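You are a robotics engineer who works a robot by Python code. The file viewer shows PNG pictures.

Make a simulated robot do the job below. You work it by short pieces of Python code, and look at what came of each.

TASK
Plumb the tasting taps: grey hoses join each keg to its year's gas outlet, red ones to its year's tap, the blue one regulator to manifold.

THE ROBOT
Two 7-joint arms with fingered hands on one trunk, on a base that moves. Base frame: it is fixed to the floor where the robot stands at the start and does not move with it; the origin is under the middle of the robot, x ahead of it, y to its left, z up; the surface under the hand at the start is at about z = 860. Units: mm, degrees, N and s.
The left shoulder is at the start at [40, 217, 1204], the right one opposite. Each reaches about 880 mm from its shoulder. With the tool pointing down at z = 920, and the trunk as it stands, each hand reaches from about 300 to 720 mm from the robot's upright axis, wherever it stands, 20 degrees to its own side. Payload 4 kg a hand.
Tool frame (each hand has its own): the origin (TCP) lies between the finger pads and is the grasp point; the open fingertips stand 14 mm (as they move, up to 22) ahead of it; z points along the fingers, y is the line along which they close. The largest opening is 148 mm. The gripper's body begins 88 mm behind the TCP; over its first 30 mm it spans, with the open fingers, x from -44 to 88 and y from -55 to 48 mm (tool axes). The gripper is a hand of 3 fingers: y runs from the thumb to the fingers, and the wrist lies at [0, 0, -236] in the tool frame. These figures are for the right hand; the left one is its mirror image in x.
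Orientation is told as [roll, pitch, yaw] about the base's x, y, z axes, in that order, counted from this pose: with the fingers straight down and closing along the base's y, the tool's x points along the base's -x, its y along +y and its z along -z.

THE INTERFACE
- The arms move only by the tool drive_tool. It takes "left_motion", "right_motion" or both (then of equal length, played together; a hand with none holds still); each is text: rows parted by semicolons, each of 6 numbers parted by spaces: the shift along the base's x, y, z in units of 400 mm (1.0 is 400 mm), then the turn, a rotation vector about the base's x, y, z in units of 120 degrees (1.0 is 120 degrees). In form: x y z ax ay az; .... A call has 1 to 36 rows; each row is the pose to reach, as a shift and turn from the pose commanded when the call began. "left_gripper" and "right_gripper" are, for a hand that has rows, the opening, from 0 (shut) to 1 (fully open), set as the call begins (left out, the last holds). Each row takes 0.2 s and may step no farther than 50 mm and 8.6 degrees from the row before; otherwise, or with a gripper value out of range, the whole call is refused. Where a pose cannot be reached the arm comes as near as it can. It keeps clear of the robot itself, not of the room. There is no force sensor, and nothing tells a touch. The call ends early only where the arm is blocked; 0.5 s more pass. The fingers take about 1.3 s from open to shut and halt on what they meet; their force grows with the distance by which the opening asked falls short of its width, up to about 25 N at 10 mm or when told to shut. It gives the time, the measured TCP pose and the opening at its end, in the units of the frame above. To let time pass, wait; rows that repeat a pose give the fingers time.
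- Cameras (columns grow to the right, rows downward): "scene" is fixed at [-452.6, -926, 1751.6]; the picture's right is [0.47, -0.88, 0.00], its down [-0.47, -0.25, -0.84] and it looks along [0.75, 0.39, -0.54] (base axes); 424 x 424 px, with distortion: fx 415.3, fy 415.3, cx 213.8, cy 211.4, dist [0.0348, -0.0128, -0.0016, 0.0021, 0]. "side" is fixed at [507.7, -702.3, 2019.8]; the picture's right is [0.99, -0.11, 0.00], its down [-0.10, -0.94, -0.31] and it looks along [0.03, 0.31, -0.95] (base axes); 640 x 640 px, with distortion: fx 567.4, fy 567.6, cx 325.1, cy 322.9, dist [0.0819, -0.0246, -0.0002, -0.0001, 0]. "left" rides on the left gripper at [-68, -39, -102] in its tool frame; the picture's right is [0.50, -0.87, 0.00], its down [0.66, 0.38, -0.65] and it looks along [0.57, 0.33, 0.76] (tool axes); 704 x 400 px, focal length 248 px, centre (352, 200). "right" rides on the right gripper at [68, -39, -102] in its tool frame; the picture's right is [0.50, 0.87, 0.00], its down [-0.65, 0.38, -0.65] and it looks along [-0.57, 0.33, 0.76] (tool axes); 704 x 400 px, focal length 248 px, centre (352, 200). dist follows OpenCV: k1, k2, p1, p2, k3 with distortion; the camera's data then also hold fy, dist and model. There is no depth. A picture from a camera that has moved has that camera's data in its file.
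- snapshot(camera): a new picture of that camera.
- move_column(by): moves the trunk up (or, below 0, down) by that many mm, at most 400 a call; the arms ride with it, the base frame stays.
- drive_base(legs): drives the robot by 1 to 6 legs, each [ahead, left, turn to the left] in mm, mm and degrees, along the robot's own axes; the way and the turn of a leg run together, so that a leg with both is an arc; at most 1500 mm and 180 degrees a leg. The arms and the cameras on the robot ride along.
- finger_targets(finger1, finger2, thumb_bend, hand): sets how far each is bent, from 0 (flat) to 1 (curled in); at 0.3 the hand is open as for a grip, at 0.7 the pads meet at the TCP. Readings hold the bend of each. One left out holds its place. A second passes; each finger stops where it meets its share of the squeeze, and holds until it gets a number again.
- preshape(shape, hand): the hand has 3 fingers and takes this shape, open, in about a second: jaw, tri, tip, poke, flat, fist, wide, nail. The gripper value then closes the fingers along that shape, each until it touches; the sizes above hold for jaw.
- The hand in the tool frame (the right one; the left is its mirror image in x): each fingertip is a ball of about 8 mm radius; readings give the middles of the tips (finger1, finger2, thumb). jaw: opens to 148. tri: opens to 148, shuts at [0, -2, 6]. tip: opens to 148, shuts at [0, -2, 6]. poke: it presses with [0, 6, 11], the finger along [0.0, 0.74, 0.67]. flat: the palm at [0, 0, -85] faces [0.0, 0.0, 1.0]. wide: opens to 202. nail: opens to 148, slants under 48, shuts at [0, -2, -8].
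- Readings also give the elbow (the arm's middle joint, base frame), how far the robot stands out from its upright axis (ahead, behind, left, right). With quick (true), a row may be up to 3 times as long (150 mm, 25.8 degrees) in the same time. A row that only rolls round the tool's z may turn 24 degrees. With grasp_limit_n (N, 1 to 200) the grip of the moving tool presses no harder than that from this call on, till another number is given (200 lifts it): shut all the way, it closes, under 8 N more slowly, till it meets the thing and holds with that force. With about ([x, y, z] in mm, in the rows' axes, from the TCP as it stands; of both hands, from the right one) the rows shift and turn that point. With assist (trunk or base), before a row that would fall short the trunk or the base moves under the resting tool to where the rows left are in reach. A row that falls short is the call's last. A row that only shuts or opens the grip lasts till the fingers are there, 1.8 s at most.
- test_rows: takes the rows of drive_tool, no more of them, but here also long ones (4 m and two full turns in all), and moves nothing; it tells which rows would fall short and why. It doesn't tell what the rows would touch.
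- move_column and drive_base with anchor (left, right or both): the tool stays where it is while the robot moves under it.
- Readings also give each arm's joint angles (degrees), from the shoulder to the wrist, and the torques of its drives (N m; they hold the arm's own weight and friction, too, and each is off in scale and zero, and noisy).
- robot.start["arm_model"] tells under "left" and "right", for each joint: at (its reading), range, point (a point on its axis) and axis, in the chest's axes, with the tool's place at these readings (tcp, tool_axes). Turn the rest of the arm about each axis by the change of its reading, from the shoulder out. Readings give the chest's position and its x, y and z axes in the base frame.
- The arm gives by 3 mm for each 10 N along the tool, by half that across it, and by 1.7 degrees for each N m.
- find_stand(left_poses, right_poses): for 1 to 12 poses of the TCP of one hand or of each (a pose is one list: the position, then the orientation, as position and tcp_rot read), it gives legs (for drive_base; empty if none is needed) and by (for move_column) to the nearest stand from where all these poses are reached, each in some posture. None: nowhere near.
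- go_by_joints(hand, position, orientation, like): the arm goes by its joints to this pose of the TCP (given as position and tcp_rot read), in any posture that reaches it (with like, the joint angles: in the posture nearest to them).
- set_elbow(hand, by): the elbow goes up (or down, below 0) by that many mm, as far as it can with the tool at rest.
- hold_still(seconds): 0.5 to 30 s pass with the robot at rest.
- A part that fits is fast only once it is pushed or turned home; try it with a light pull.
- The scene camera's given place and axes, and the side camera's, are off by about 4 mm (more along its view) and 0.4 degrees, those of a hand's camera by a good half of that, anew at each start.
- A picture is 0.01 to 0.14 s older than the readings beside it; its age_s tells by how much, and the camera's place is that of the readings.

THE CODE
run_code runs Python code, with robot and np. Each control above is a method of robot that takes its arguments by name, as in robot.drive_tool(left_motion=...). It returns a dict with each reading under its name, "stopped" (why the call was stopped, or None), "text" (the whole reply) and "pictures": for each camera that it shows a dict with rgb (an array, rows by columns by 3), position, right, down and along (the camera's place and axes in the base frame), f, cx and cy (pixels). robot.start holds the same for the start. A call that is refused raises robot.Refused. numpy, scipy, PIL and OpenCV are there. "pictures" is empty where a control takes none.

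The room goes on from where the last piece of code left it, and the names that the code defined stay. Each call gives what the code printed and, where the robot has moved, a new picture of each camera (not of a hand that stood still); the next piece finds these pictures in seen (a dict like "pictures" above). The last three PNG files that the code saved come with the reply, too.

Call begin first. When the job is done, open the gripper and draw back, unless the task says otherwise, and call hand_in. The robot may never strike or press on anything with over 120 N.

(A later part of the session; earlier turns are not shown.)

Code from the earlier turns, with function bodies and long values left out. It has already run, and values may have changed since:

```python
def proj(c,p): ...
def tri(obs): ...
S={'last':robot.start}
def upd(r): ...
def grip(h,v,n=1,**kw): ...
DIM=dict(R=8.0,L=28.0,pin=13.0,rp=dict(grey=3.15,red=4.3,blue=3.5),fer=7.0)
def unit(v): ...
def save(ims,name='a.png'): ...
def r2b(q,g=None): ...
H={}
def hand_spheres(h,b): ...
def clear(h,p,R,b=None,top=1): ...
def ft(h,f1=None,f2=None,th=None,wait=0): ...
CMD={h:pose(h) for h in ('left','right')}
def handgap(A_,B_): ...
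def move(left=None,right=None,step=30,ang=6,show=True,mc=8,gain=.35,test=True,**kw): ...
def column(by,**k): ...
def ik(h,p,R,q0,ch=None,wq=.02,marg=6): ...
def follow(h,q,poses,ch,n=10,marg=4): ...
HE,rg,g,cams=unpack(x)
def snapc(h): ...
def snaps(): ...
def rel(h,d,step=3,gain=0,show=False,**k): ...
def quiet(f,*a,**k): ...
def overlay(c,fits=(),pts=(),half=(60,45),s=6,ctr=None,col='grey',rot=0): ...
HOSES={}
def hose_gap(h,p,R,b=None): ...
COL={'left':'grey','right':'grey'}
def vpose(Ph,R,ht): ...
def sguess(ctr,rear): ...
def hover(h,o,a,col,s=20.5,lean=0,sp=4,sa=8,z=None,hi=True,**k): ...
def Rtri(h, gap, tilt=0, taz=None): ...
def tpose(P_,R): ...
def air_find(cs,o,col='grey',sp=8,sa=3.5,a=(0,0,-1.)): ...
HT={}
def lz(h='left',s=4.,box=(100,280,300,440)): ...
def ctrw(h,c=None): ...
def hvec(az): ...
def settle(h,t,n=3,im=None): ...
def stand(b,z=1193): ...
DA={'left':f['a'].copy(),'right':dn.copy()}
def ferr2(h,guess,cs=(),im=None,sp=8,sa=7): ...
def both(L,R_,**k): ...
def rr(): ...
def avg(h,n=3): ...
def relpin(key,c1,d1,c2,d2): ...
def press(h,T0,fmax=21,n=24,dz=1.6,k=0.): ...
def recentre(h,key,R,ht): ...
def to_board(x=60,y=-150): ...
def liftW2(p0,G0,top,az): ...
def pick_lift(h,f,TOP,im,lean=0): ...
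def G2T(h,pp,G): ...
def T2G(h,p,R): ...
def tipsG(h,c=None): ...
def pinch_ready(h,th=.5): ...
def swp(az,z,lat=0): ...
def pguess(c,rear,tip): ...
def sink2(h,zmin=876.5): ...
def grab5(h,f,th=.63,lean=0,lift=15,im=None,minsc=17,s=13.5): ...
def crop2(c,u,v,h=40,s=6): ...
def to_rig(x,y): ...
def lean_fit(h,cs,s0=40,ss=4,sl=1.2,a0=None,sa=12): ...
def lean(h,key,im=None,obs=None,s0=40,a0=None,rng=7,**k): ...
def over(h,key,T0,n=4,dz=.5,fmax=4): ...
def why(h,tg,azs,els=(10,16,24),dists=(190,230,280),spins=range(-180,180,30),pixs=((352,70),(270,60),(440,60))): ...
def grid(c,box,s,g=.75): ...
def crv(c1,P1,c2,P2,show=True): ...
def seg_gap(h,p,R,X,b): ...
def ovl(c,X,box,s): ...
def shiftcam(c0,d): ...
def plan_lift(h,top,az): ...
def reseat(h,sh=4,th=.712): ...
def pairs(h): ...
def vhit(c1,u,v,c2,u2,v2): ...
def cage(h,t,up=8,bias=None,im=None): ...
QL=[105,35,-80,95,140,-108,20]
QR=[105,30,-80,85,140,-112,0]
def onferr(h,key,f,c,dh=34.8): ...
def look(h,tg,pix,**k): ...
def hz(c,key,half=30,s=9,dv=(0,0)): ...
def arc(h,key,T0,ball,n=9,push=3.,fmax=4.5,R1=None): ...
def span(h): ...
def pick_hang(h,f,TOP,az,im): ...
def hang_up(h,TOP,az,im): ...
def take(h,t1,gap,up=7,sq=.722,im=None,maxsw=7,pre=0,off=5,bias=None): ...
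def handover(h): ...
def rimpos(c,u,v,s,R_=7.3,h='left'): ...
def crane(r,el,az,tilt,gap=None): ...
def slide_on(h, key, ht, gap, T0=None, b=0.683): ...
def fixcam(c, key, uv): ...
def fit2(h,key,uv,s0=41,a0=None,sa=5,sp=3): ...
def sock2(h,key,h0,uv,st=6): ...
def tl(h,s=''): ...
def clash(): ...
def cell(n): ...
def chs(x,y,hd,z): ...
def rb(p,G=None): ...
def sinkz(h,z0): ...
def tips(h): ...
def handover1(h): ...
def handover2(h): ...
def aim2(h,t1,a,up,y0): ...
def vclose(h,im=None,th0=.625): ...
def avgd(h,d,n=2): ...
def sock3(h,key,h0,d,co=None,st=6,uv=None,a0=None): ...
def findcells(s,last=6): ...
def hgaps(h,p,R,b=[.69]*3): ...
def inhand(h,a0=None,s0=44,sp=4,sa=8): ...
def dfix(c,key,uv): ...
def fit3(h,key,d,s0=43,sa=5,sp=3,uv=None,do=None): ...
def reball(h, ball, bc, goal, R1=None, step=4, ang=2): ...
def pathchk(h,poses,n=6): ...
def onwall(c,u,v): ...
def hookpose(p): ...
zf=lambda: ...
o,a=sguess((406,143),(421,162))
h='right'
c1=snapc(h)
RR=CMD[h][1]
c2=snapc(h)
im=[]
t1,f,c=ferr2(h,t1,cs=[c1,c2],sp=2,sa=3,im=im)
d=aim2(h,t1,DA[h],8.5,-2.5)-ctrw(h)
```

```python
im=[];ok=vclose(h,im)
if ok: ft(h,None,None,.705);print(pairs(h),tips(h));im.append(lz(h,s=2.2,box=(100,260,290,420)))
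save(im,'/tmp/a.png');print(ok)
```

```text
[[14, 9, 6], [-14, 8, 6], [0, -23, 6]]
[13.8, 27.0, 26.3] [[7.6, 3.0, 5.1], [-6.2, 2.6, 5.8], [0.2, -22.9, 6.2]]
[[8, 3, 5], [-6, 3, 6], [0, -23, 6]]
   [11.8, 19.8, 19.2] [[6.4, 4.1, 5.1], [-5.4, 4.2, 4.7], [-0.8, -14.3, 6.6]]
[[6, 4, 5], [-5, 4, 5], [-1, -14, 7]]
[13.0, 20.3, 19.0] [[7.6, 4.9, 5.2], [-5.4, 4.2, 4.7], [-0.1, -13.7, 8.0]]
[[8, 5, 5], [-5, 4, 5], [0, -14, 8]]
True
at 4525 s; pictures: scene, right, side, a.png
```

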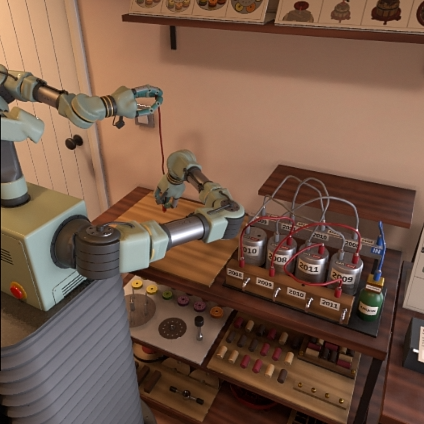

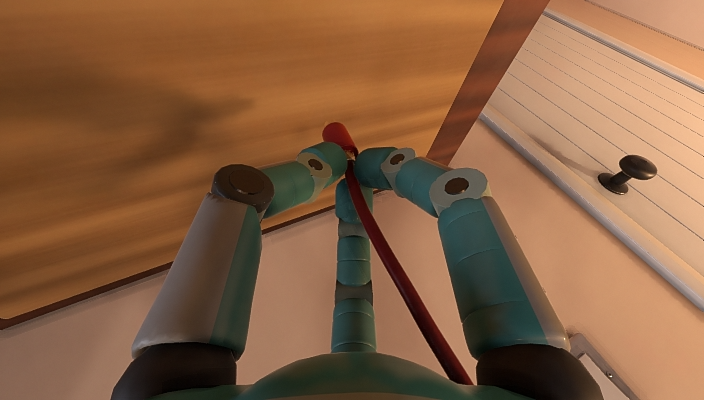

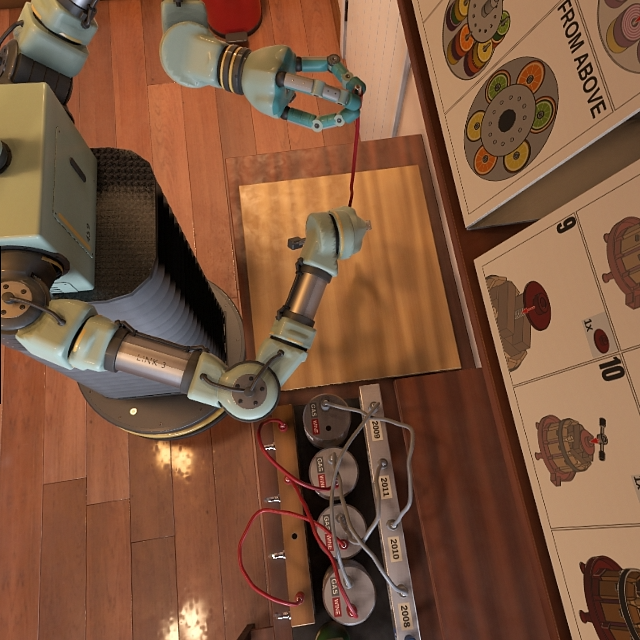

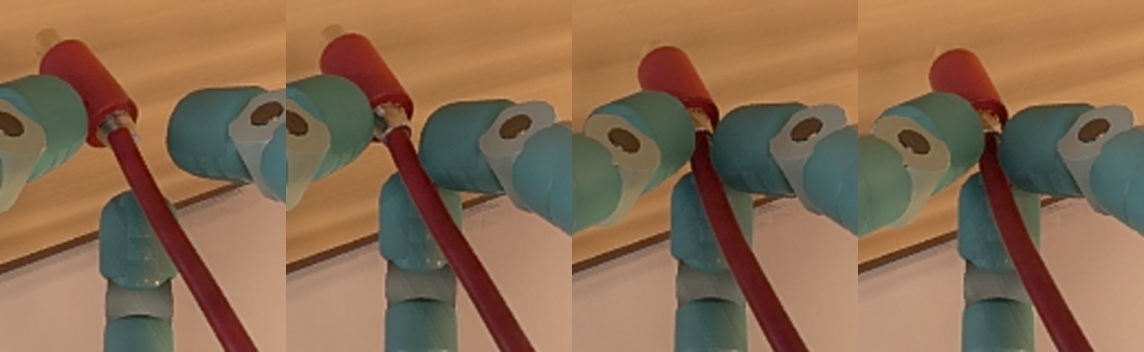

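```python
handover1('right');print(tips('right'))
save([lz('right',s=3,box=(100,260,290,420)),lz('left',s=3,box=(100,260,290,420))],'/tmp/a.png')
```

```text
(array([ 64.71,  37.23, -75.36, 129.99,  10.72, -75.88, 138.23]), np.float64(0.01770159506538023))
[12.3, 18.4, 17.9] 25.950000000000003
[12.3, 18.4, 17.9] 25.950000000000003
[[6.9, 3.9, 4.4], [-5.4, 4.2, 4.7], [-0.4, -12.8, 6.9]]
[[7, 4, 4], [-5, 4, 5], [0, -13, 7]]
[[-7, 3, 5], [8, 2, 6], [0, -24, 5]]
at 4536 s; pictures: scene, right, left, side, a.png
```

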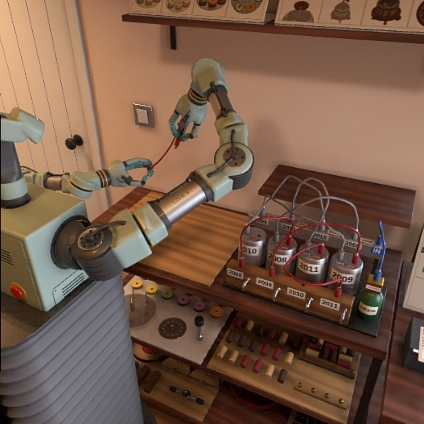

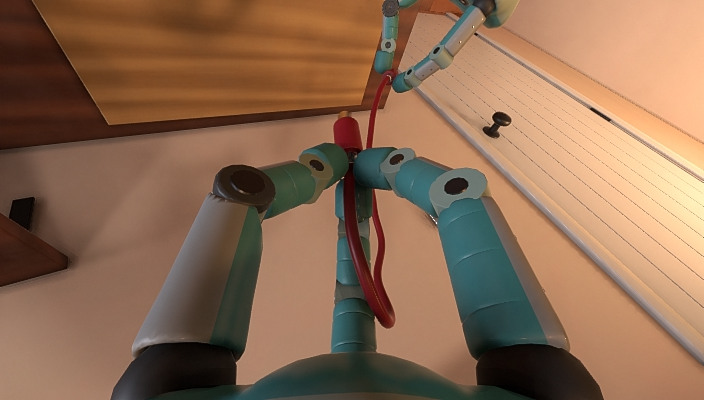

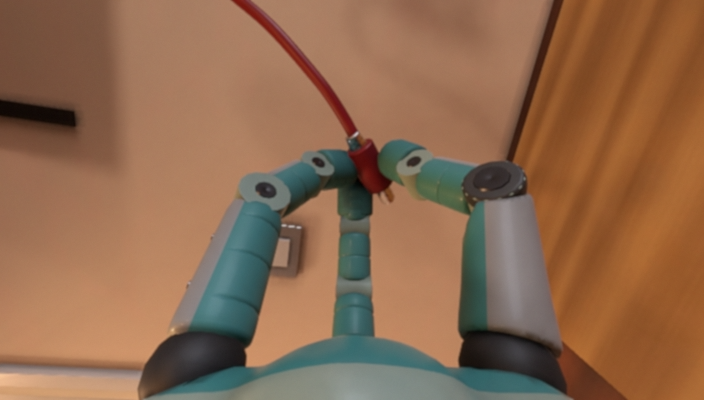

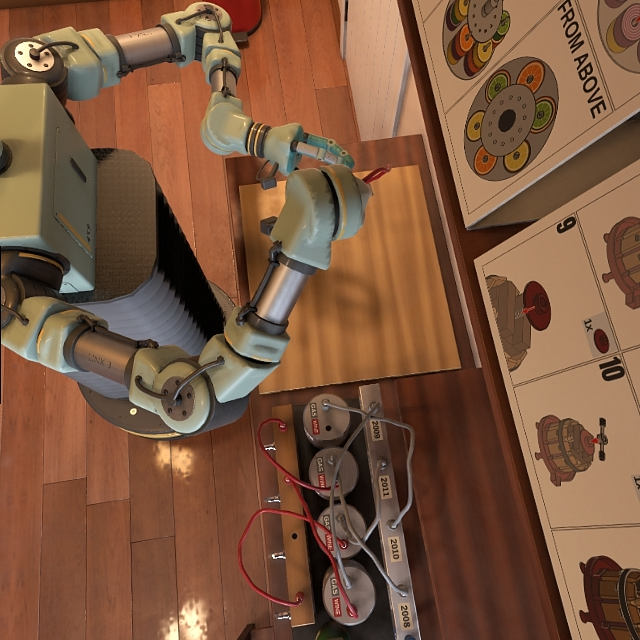

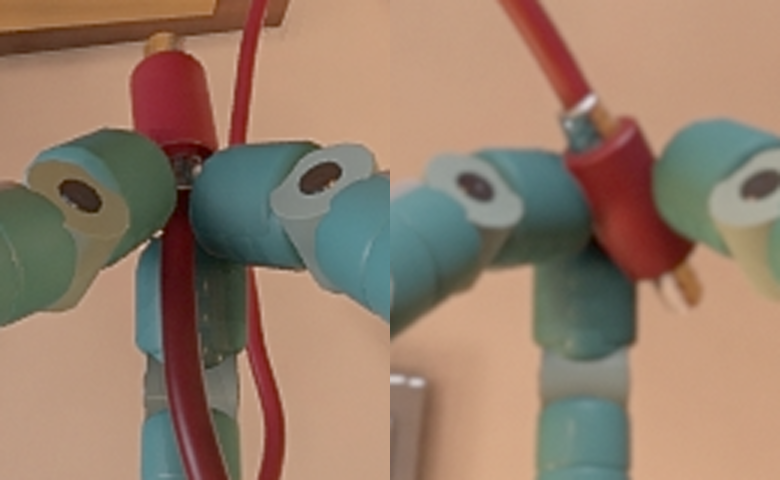

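```python
im=handover2('right');COL['left']='red'
upd(robot.hold_still(seconds=5))
b=S['last']['robot x, y, heading']
move(right=tpose([535+b[0]-21,-255,1262],Rtri('right',88,32)),step=4,ang=1.2,show=False);print(pairs('right'))
upd(robot.hold_still(seconds=12));c1=snapc('left');s_=snaps()
save([grid(c1,(130,250,200,320),4),grid(s_,(160,280,310,430),4)],'/tmp/a.png')
```

```text
[14.8, 19.2, 19.4]
plan [ 88.  49. -72. 103. 130. -91.   7.] 0.0
left [ 546.1    9.1 1065.4] [  32.1    0.1 -164.7] gap 73.9 q [ 87  50 -71 105 130 -92   8] elb [ 332  329 1182]
[14.8, 19.2, 19.6]
[14.8, 19.0, 19.3]
at 4569 s; pictures: scene, right, left, side, a.png
```

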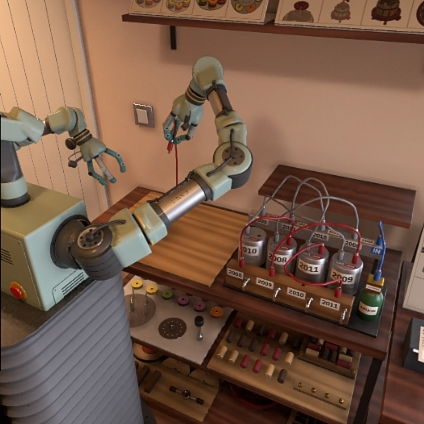

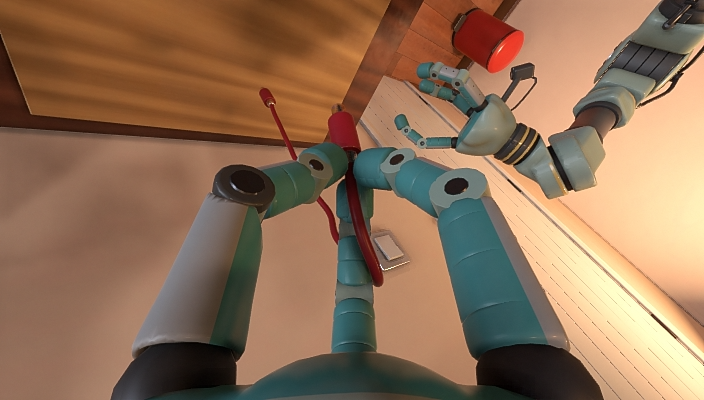

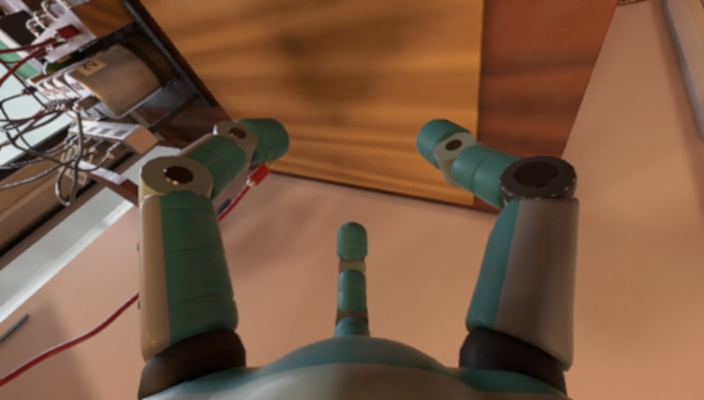

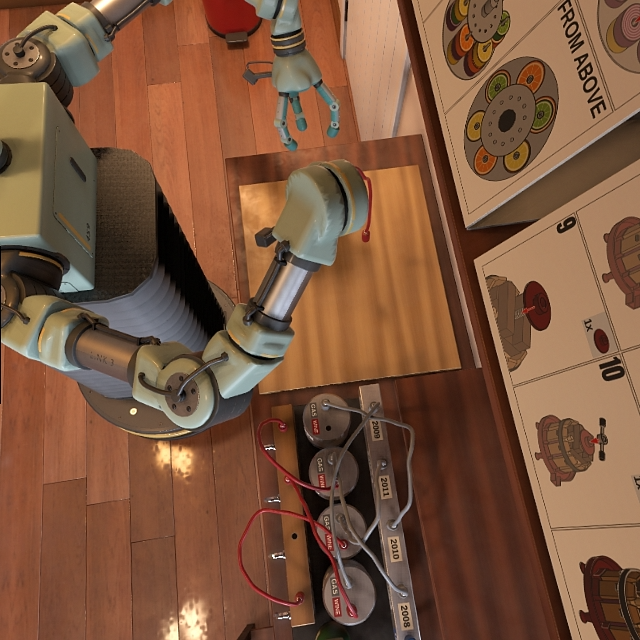

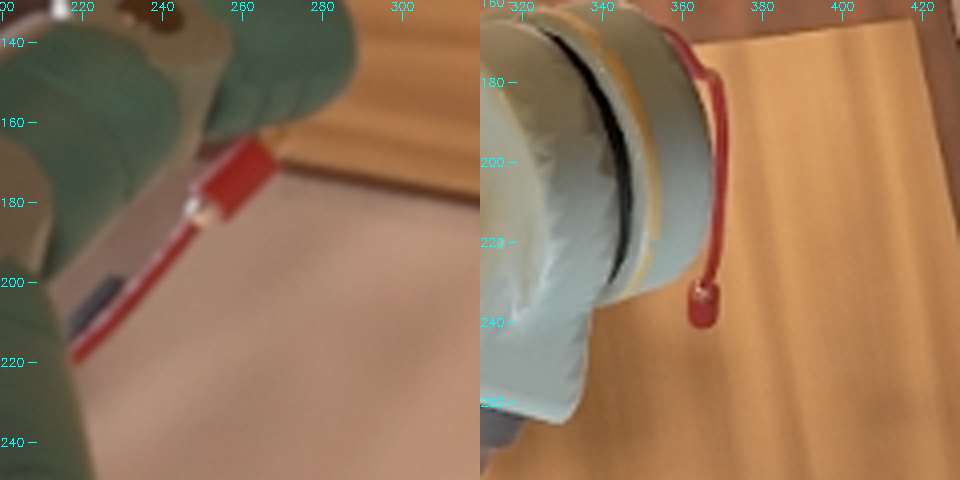

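```python
t1,e=tri([(c1,248,185),(s_,365.3,230.5)]);print(t1,e)
h='left';DA[h]=unit([0.08,0.,-1]);gl=-85;RL=Rtri(h,gl,28);DIM['R']=7.6
move(left=tpose(t1-hvec(gl)*70+[0,0,8],RL),step=12,show=False)
c1=snapc(h);im=[];t1,f,c=ferr2(h,t1,cs=[],sp=4,sa=6)
move(left=tpose(t1-hvec(gl)*40+hvec(gl-90)*15+[0,0,8],RL),step=8,show=False)
c2=snapc(h);t1,f,c=ferr2(h,t1,cs=[c1],sp=4,sa=4,im=im)
move(left=tpose(aim2(h,t1,DA[h],7,-1),RL),step=5,show=False)
t1,f,c=ferr2(h,t1,cs=[c1,c2],sp=2,sa=3,im=im)
d=aim2(h,t1,DA[h],6.5,-2.5)-ctrw(h);print(d);quiet(rel,h,d,step=2)
ft(h,.6,.6,.6);im.append(lz(h,s=3,box=(100,260,290,420)));save(im,'/tmp/a.png')
```

```text
[ 636.14 -196.45 1033.4 ] [1.7 1.7]
  top [ 636.9 -199.4 1032.3] tool [ 2.1 60.4 47.7] a [ 0.11  0.01 -0.99] sc 31 t 4572.2
  top [ 637.6 -199.8 1031.6] tool [15.7 32.7 33.6] a [ 0.09  0.02 -1.  ] sc 31 t 4574.3
  top [ 641.8 -203.9 1029. ] tool [ 3.6 -2.  16.6] a [ 0.02  0.06 -1.  ] sc 32 t 4576.5
[ 3.65 -5.6  -3.12]
[[-23, 13, 6], [23, 13, 6], [0, -27, 6]]
at 4578 s; pictures: scene, left, side, a.png
```

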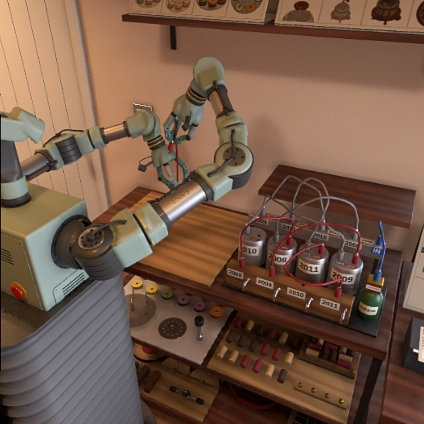

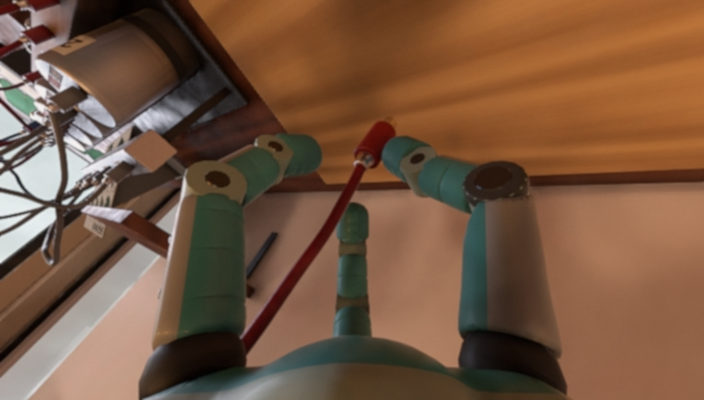

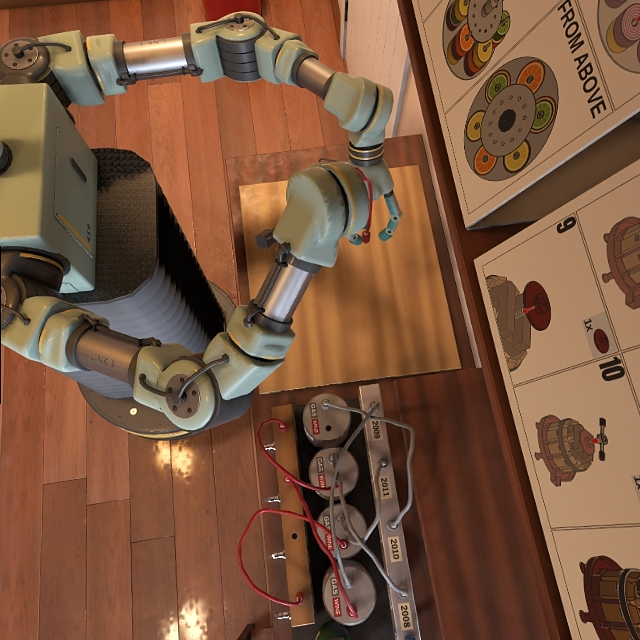

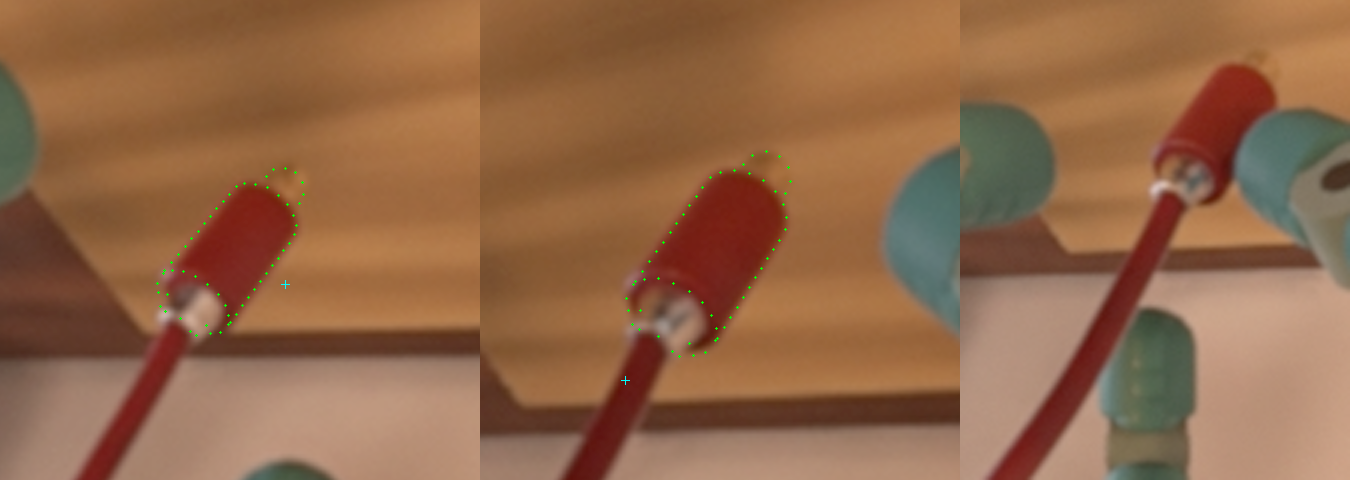

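```python
cr=avg('right');c=snapc(h);tw=np.array(c['tips'])@c['tR'].T+c['tp']
f1=air_find([c],t1+DA[h]*33.7,'red',sp=4,sa=4,a=DA[h]);print('single',c['tR'].T@(f1['o']-f1['a']*33.7-c['tp']))
f2=air_find([cr,c],t1+DA[h]*33.7,'red',sp=4,sa=4,a=DA[h]);print('two',c['tR'].T@(f2['o']-f2['a']*33.7-c['tp']),f2['sc'])
save([overlay(cr,[f2],pts=list(tw),half=(45,45),s=8,col='red'),overlay(c,[f2],half=(45,45),s=8,col='red')],'/tmp/a.png')
```

```text
no holes
single [ 2.89 -4.11 16.91]
two [ 2.65 -4.41 16.71] 24.656813783508778
at 4578 s; pictures: a.png
```

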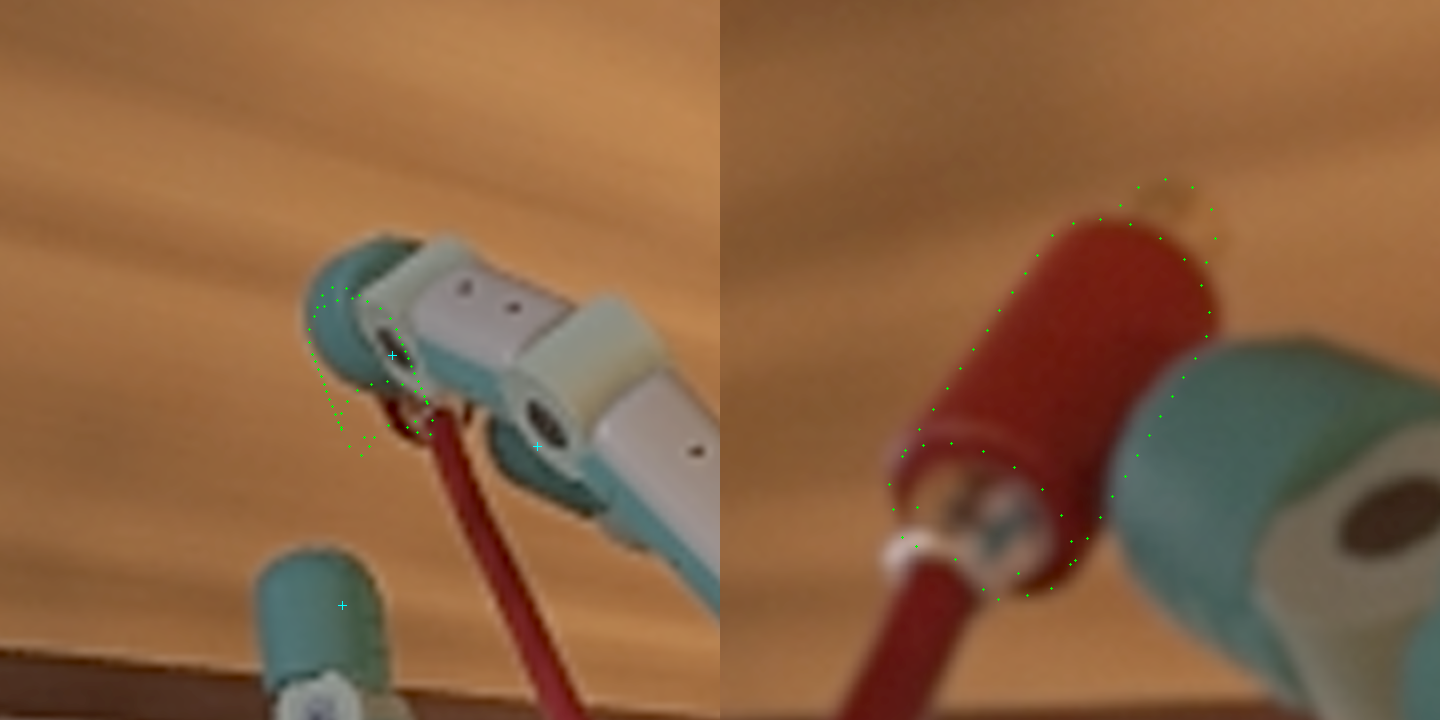

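```python
def unov(c,f,half,s,x,y):
    ctr=proj(c,f['o']-f['a']*8);x0=int(round(ctr[0]-half[0]));y0=int(round(ctr[1]-half[1]));return (x+.5)/s-.5+x0,(y+.5)/s-.5+y0
for dx in (0,22):
    t,e=tri([(cr,*unov(cr,f2,(45,45),8,440+dx,420)),(c,*unov(c,f2,(45,45),8,950-720,560))]);print(t,e,c['tR'].T@(t-c['tp']),aim2(h,t,DA[h],6.5,-2.5)-ctrw(h))
```

```text
[ 638.27 -201.36 1026.59] [1.28 1.28] [-3.32 -8.1  11.64] [-3.86  1.53 -1.35]
[ 636.04 -199.01 1029.22] [1.29 1.29] [-5.37 -9.1   8.14] [-6.09  3.88  1.28]
at 4578 s; pictures: none, as the robot has not moved
```

```python
quiet(rel,h,[-5,3.7,1.5],step=2)
im=[lz(h,s=2.2,box=(100,260,290,420))];ok=vclose(h,im)
if ok: ft(h,None,None,.703);print(pairs(h),tips(h))
save(im,'/tmp/a.png');print(ok,pairs('right'))
```

```text
[[-23, 13, 6], [23, 13, 6], [0, -27, 6]]
[[-13, 6, 6], [13, 8, 6], [0, -23, 6]]
[15.4, 28.0, 28.2] [[-7.8, 3.5, 4.9], [7.6, 3.7, 4.7], [-0.1, -23.4, 6.1]]
[[-8, 4, 5], [8, 4, 5], [0, -23, 6]]
   [14.8, 19.1, 18.5] [[-7.7, 4.0, 4.5], [7.1, 4.1, 5.4], [0.4, -13.1, 6.8]]
[[-8, 4, 4], [7, 4, 5], [0, -13, 7]]
[14.5, 19.6, 19.1] [[-7.8, 5.5, 4.5], [6.7, 4.9, 3.5], [-0.3, -12.2, 8.5]]
True [14.8, 19.0, 19.3]
at 4586 s; pictures: scene, left, side, a.png
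```

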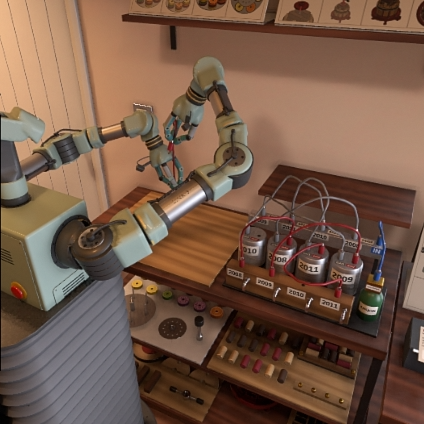

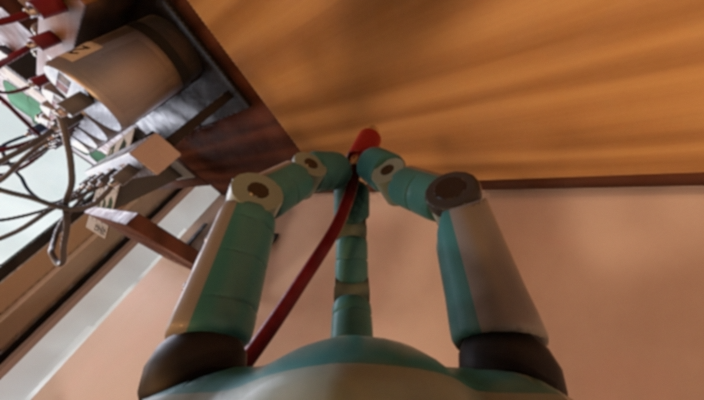

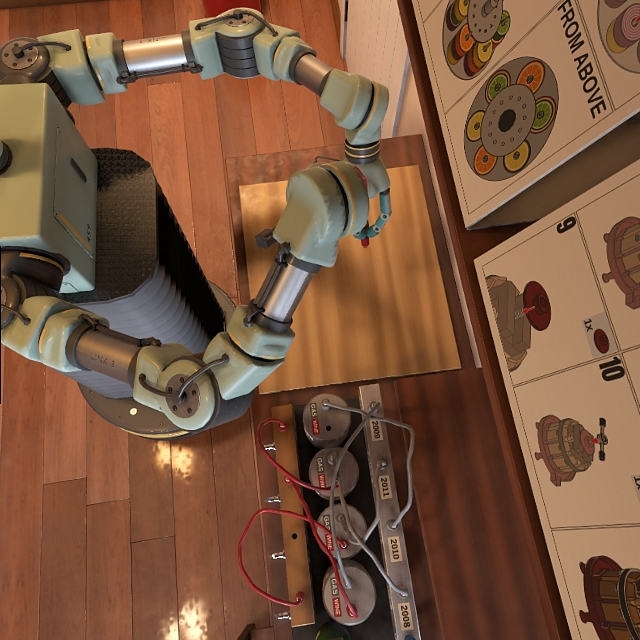

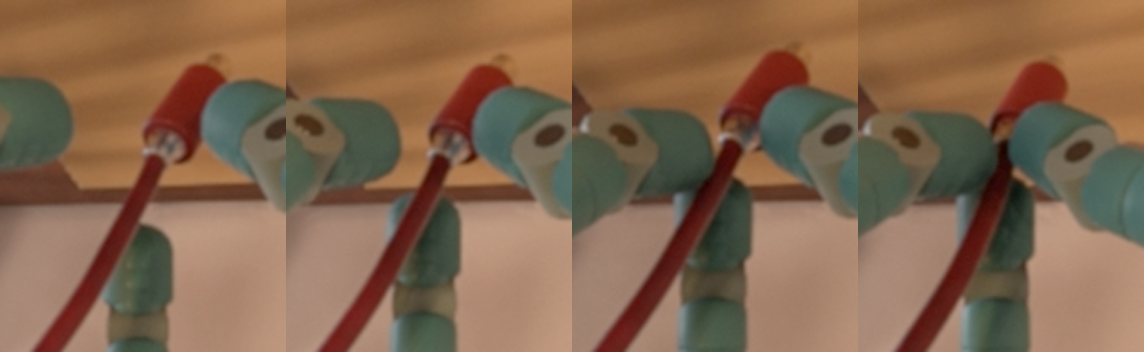

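```python
both(tpose([570,-90,1130],Rtri('left',-92,24)),tpose([530,-265,1215],Rtri('right',84,26)),step=10);print(pairs('left'),pairs('right'))
both(tpose([405,-75,1150],Rtri('left',-105,14)),tpose([430,-235,1150],Rtri('right',100,14)),step=10);print(pairs('left'),pairs('right'))
column(40)
DIM['R']=7.4;f,im=inhand('left',s0=40);save(im,'/tmp/a.png')
PT,PW=r2b(H['T3']),r2b(H['W1'])
for g in (100,113,125): print(g,clear('right',*vpose(PT,Rtri('right',g,0),33),b=[.69]*3),hgaps('right',*vpose(PT,Rtri('right',g,0),33)))
for g in (-120,-130,-140,-150):
    for tl_ in (0,10): print(g,tl_,clear('left',*vpose(PW,Rtri('left',g,tl_),33),b=[.69]*3),hgaps('left',*vpose(PW,Rtri('left',g,tl_),33)))
for bx,by,cz in ((0,-640,1230),(0,-670,1230),(10,-620,1230)):
    ch=stand((bx,by),cz);s=''
    for h,ps,q0 in (('right',[tpose(PT+[-30,0,200],Rtri('right',105,10)),vpose(PT,Rtri('right',113,5),33)],QR),('left',[tpose([372,-620,1100],Rtri('left',-105,15)),tpose([470,-570,1210],Rtri('left',-125,10)),vpose(PW,Rtri('left',-140,10),33)],QL)):
        q,e=ik(h,*ps[0],q0,ch);q2,e2=follow(h,q,ps[1:],ch);s+=' %s %s %.1f %s %.1f'%(h,np.round(q).astype(int),e,np.round(q2).astype(int),e2)
    print(bx,by,cz,s)
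```

```text
[14.5, 19.6, 19.1] [14.1, 18.8, 17.9]
[13.7, 19.0, 18.4] [12.9, 18.8, 17.1]
chest [38.2, -145.9, 1221.9] None
left a [-0.01 -0.27 -0.96] a tool [0.06 0.02 1.  ] top-ctr (tool) [-4.7 -4.4  5.8] sc 24
100 (4.0, 'keg', 'f2_1') {'R3': (-13, 'f2_0'), 'R4': (-2, 'palm')}
113 (12.0, 'keg', 'f2_1') {'R3': (-11, 'f2_0'), 'R4': (-1, 'palm')}
125 (15.9, 'keg', 'f3_1') {'R3': (-10, 'f2_0'), 'R4': (-1, 'palm')}
-120 0 (9.0, 'plugG1', 'f3_2') {'A': (-8, 'f3_1'), 'D': (-3, 'f2_0')}
-120 10 (6.0, 'plugG1', 'f3_1') {'A': (-10, 'f3_1'), 'D': (-1, 'f2_0')}
-130 0 (12.3, 'plugG1', 'f3_2') {'C': (7, 'f2_0'), 'A': (-7, 'f3_1'), 'D': (0, 'f2_0')}
-130 10 (10.5, 'plugG1', 'f3_1') {'A': (-9, 'f3_1'), 'D': (-1, 'f2_0')}
-140 0 (13.7, 'plugG2', 'f2_1') {'C': (3, 'f2_0'), 'A': (-9, 'f3_1'), 'D': (4, 'f2_0')}
-140 10 (14.7, 'plugG1', 'f3_2') {'A': (-8, 'f3_1'), 'D': (1, 'f2_0')}
-150 0 (13.3, 'plugG2', 'f2_1') {'C': (2, 'f2_0'), 'A': (-8, 'f3_1'), 'D': (9, 'palm')}
-150 10 (15.6, 'plugG2', 'f2_1') {'C': (7, 'f2_0'), 'A': (-9, 'f3_1'), 'D': (3, 'f2_0')}
0 -640 1230  right [ 107   34  -84  109  148 -110    8] 0.0 [  85   31  -86  108  124 -107   -2] 0.0 left [  98   26  -79  118  138 -102   20] 0.0 [  90   21  -81   80  140 -120  -39] 5.0
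0 -670 1230  right [ 107   30  -84  108  147 -109   10] 0.0 [  86   27  -87  106  123 -106    0] 0.0 left [  97   31  -79  120  139 -103   18] 0.0 [  92   25  -84   82  140 -118  -43] 7.2
10 -620 1230  right [ 107   38  -84  112  149 -110    8] 0.0 [  85   35  -86  112  124 -107   -2] 0.0 left [  98   23  -80  118  137 -101   23] 0.0 [  90   19  -80   82  139 -120  -35] 3.6
at 4596 s; pictures: scene, right, left, side, a.png
```

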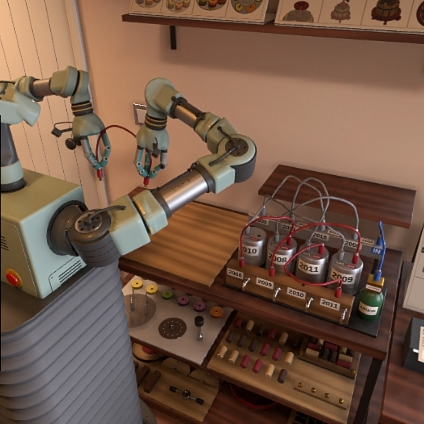

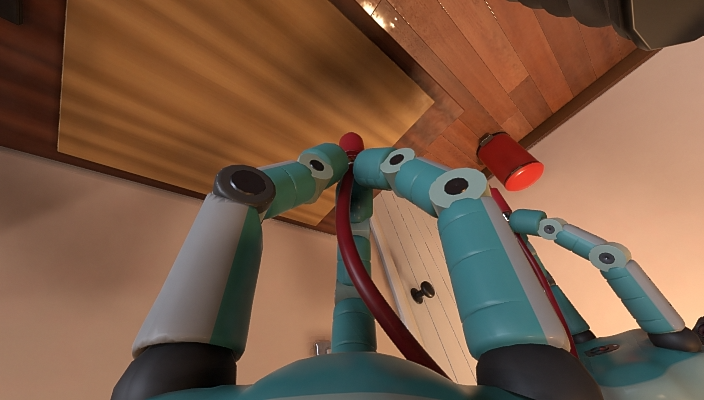

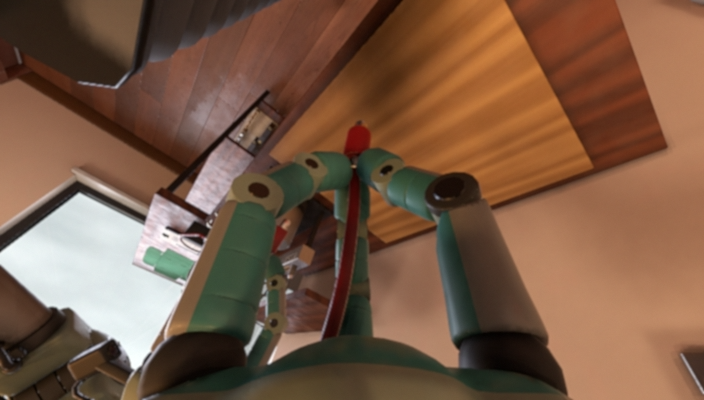

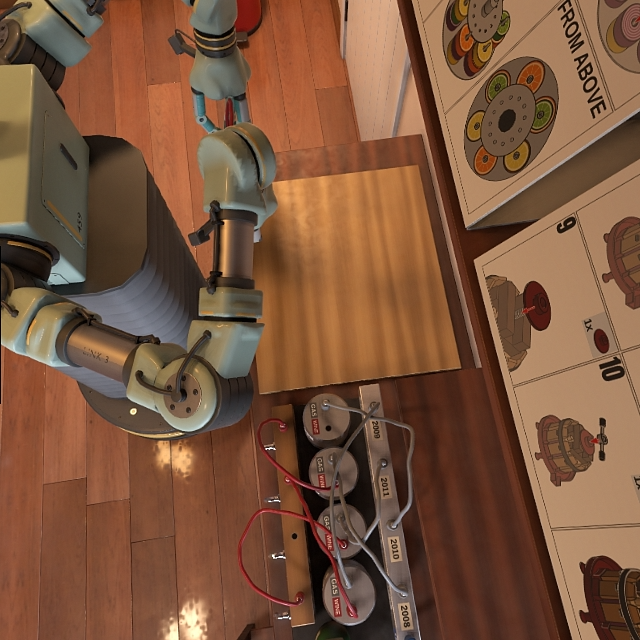

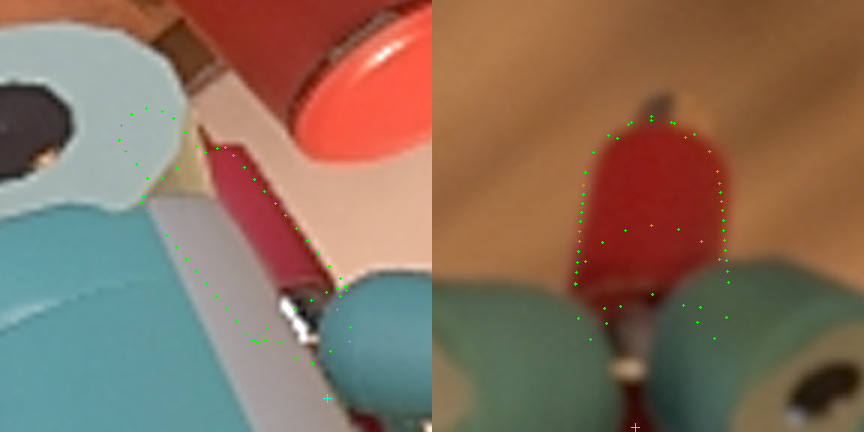

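```python
to_rig(-5,-640);print(pairs('left'),pairs('right'),ctrw('left'),ctrw('right'))
RT=Rtri('right',118,0);finalR=vpose(PT,RT,50)
def campx(h,p,R,X):
    t,Rc=HE[h];q=(R@Rc).T@(X-(p+R@t));return 352+247.5*q[0]/q[2],200+247.5*q[1]/q[2],np.linalg.norm(q)
def blocked(h,P_,R,o,X):
    sp,nm=hand_spheres(h,[.7]*3);ws=sp[:-2,:3]@R.T+P_;d=o-X;L=np.linalg.norm(d);d/=L;t=np.clip((ws-X)@d,0,L)
    return float((np.linalg.norm(X+t[:,None]*d-ws,axis=1)-sp[:-2,3]).min())
cands=[]
for x in (350,370,390):
  for y in (-580,-600,-620,-640):
    for z in (1060,1090,1120):
      for g in (-75,-90,-105,-120):
        for tl_,tz in ((10,None),(20,None),(20,120),(25,150)):
            p,R=tpose([x,y,z],Rtri('left',g,tl_,tz));o=p+R@HE['left'][0]
            bl=min(blocked('left',p,R,o,PT+[0,0,dz]) for dz in (0,15,30));br=min(blocked('right',*finalR,o,PT+[0,0,dz]) for dz in (0,15))
            if bl<4 or br<2: continue
            plug=p+R[:,2]*35
            hg=min(hose_gap('left',p,R),min(np.linalg.norm(X-plug,axis=1).min() for X in HOSES.values())-22)
            if hg<8 or handgap((p,R),finalR)<25: continue
            u,v,D=campx('left',p,R,PT)
            if v<25: continue
            cands.append((round(D),x,y,z,g,tl_,tz,round(u),round(v),round(bl),round(br),round(hg)))
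cands.sort(key=lambda t:t[0]);print(len(cands));[print(c_) for c_ in cands[:25]]
```

```text
base [-118.9, -145.0, -0.1] None
base [-120.7, -644.7, -0.8] None
  left [ 250. -574. 1191.] r [ 8.5  8.2 12.4] [113, 34, -79, 114, 157, -109, 16]
  right [ 273. -734. 1191.] r [ 7.7  7.  12.3] [108, 34, -74, 110, 157, -116, 22]
base [-9.7, -640.0, 0.0] None
  left [ 369. -567. 1189.] r [ 8.5  8.2 12.4] [112, 34, -79, 114, 157, -109, 16]
  right [ 391. -726. 1189.] r [ 7.7  7.  12.3] [108, 34, -74, 110, 157, -116, 21]
[('left', (197.8, 'plugG1', 'f3_2')), ('right', (182.5, 'plugG3', 'f2_2'))]
[13.7, 19.0, 18.4] [12.5, 17.8, 17.1] [ 368.84 -567.31 1188.88] [ 391.31 -726.39 1189.48]
89
(286, 390, -640, 1060, -75, 25, 150, 294, 113, 9, 16, 14)
(306, 390, -640, 1090, -75, 25, 150, 300, 93, 18, 14, 14)
(308, 370, -620, 1060, -75, 25, 150, 287, 128, 4, 18, 18)
(310, 390, -640, 1090, -90, 25, 150, 306, 106, 12, 15, 22)
(313, 390, -640, 1090, -105, 25, 150, 314, 117, 8, 15, 13)
(316, 390, -640, 1090, -90, 20, 120, 332, 124, 7, 14, 14)
(318, 370, -640, 1090, -75, 25, 150, 308, 106, 12, 15, 29)
(319, 370, -600, 1060, -75, 25, 150, 272, 130, 5, 18, 8)
(321, 370, -640, 1090, -90, 25, 150, 316, 117, 8, 15, 30)
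(321, 390, -620, 1090, -90, 25, 150, 293, 113, 10, 16, 10)
(323, 370, -640, 1090, -105, 25, 150, 327, 125, 6, 16, 30)
(325, 350, -620, 1060, -120, 10, None, 387, 207, 5, 16, 20)
(325, 370, -640, 1090, -120, 25, 150, 339, 130, 5, 16, 25)
(327, 350, -620, 1060, -90, 10, None, 328, 197, 4, 16, 26)
(327, 370, -620, 1090, -75, 25, 150, 293, 109, 12, 16, 18)
(328, 390, -640, 1120, -75, 25, 150, 305, 74, 26, 12, 19)
(330, 350, -640, 1090, -75, 25, 150, 314, 118, 7, 15, 38)
(331, 370, -620, 1090, -90, 25, 150, 304, 123, 5, 16, 26)
(332, 390, -640, 1120, -90, 25, 150, 308, 87, 21, 13, 21)
(333, 350, -640, 1090, -90, 25, 150, 326, 127, 5, 16, 38)
(335, 390, -640, 1120, -105, 25, 150, 313, 99, 17, 14, 15)
(337, 350, -600, 1060, -120, 10, None, 378, 215, 5, 18, 22)
(337, 370, -600, 1090, -75, 25, 150, 278, 111, 13, 17, 11)
(337, 390, -620, 1120, -75, 25, 150, 290, 77, 25, 13, 8)
(337, 390, -640, 1120, -75, 20, 120, 329, 103, 17, 11, 14)
at 4603 s; pictures: scene, right, left, side
```

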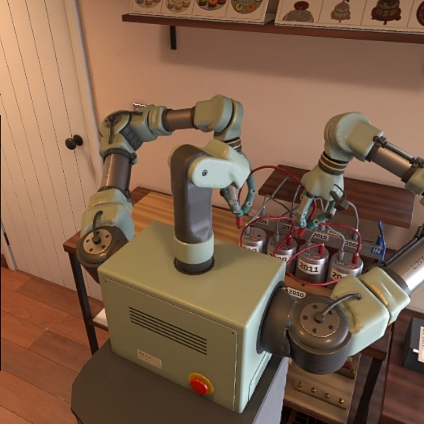

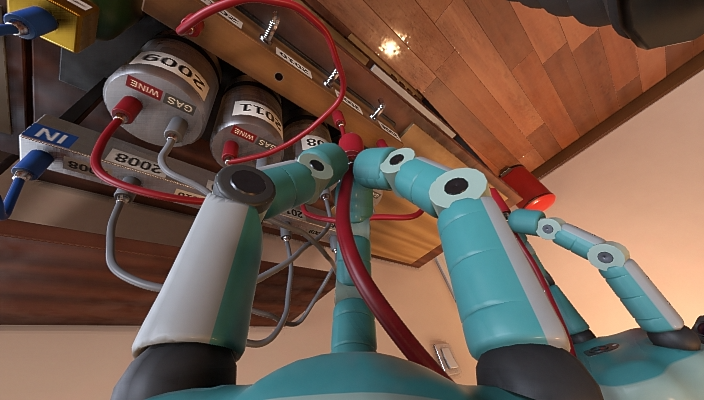

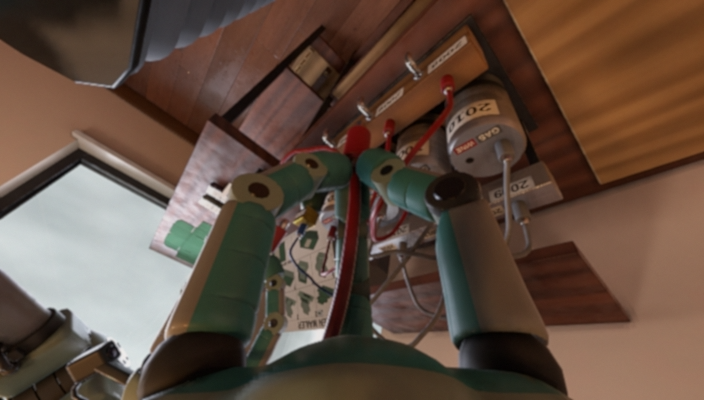

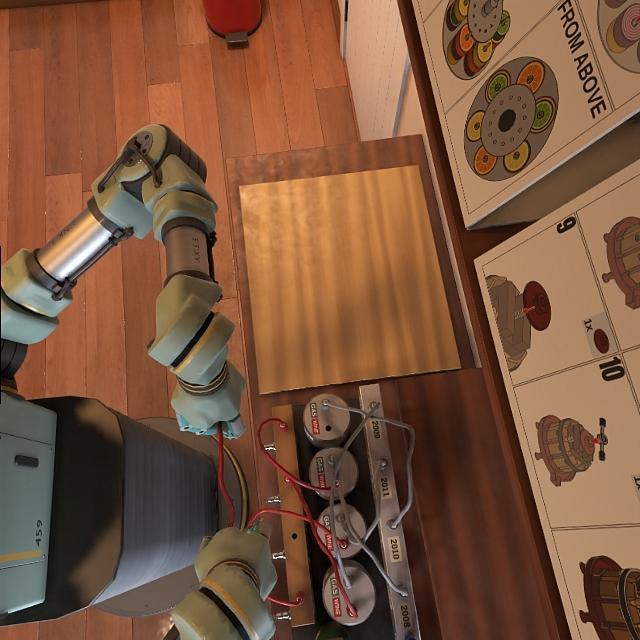

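```python
LO=tpose([378,-615,1090],Rtri('left',-82,25,150))
R1_=tpose([420,-745,1120],Rtri('right',112,6));R2_=tpose([428,-742,1045],RT)
print(follow('left',S['last']['left_joint angles'],[LO],None),handgap(LO,R1_),handgap(LO,R2_),hgaps('right',*R2_))
both(tpose([372,-590,1130],Rtri('left',-92,20,125)),R1_,step=8);print(pairs('left'),pairs('right'))
both(LO,R2_,step=7);print(pairs('left'),pairs('right'))
move(right=tpose(PT+[-6,-2,80],RT),step=5,show=False)
cl=avg('left');cr=avg('right');print(cl['d'],cl.get('nh'),cr['d'],cr.get('nh'))
save([hz(cl,'T3',half=40,s=7,dv=(-5,15)),hz(cr,'T3',half=35,s=8,dv=(0,10))],'/tmp/a.png')
```

```text
(array([107.35,  24.7 , -88.52, 136.86, 112.01, -97.98,  62.5 ]), np.float64(0.01287551234602534)) 85.39349038865025 66.3325888684673 {}
  OFF left [-3.62  2.42  2.26] 0.2
[13.7, 17.9, 17.0] [13.3, 18.4, 17.1]
[13.7, 17.9, 17.0] [13.3, 18.4, 17.1]
[-3.46 -0.94 -2.22] 1 [-2.94 -0.55 -0.96] 1
  hole px [293.3 115.8]
  hole px [344.6 126.3]
at 4610 s; pictures: scene, right, left, side, a.png
```

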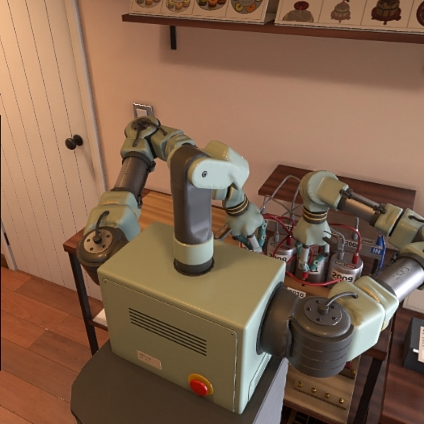

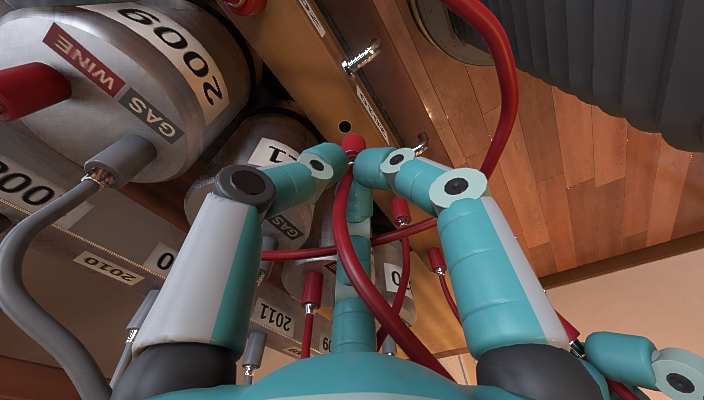

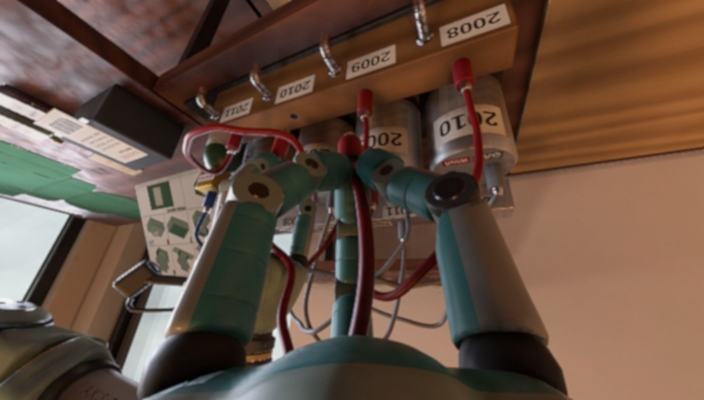

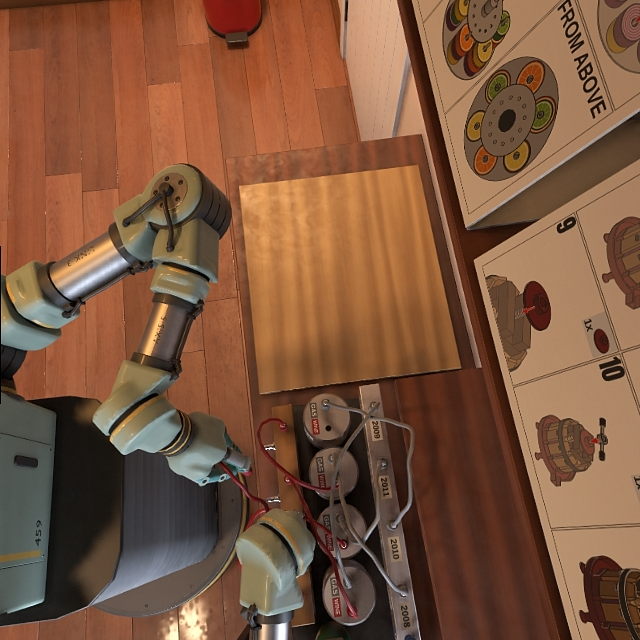

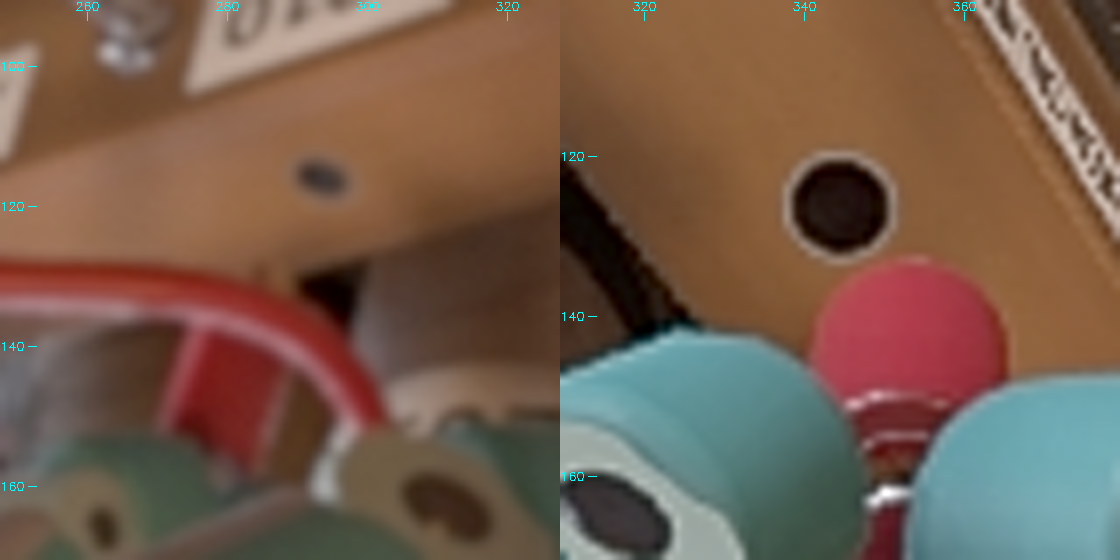

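```python
h='right';HT[h]['aw']=unit([.1,.2,-1.]);co,c,f,ball,im=fit2(h,'T3',(293.5,115.9),s0=39,sa=7);save(im,'/tmp/a.png');print(ctrw(h,c)-PT)
```

```text
a [ 0.28  0.41 -0.87] ball [-0.8  9.2 36.7] ball-ctr [  8.3  11.5 -42.5] sc 23
[-9.11 -2.32 79.23]
at 4610 s; pictures: a.png
```

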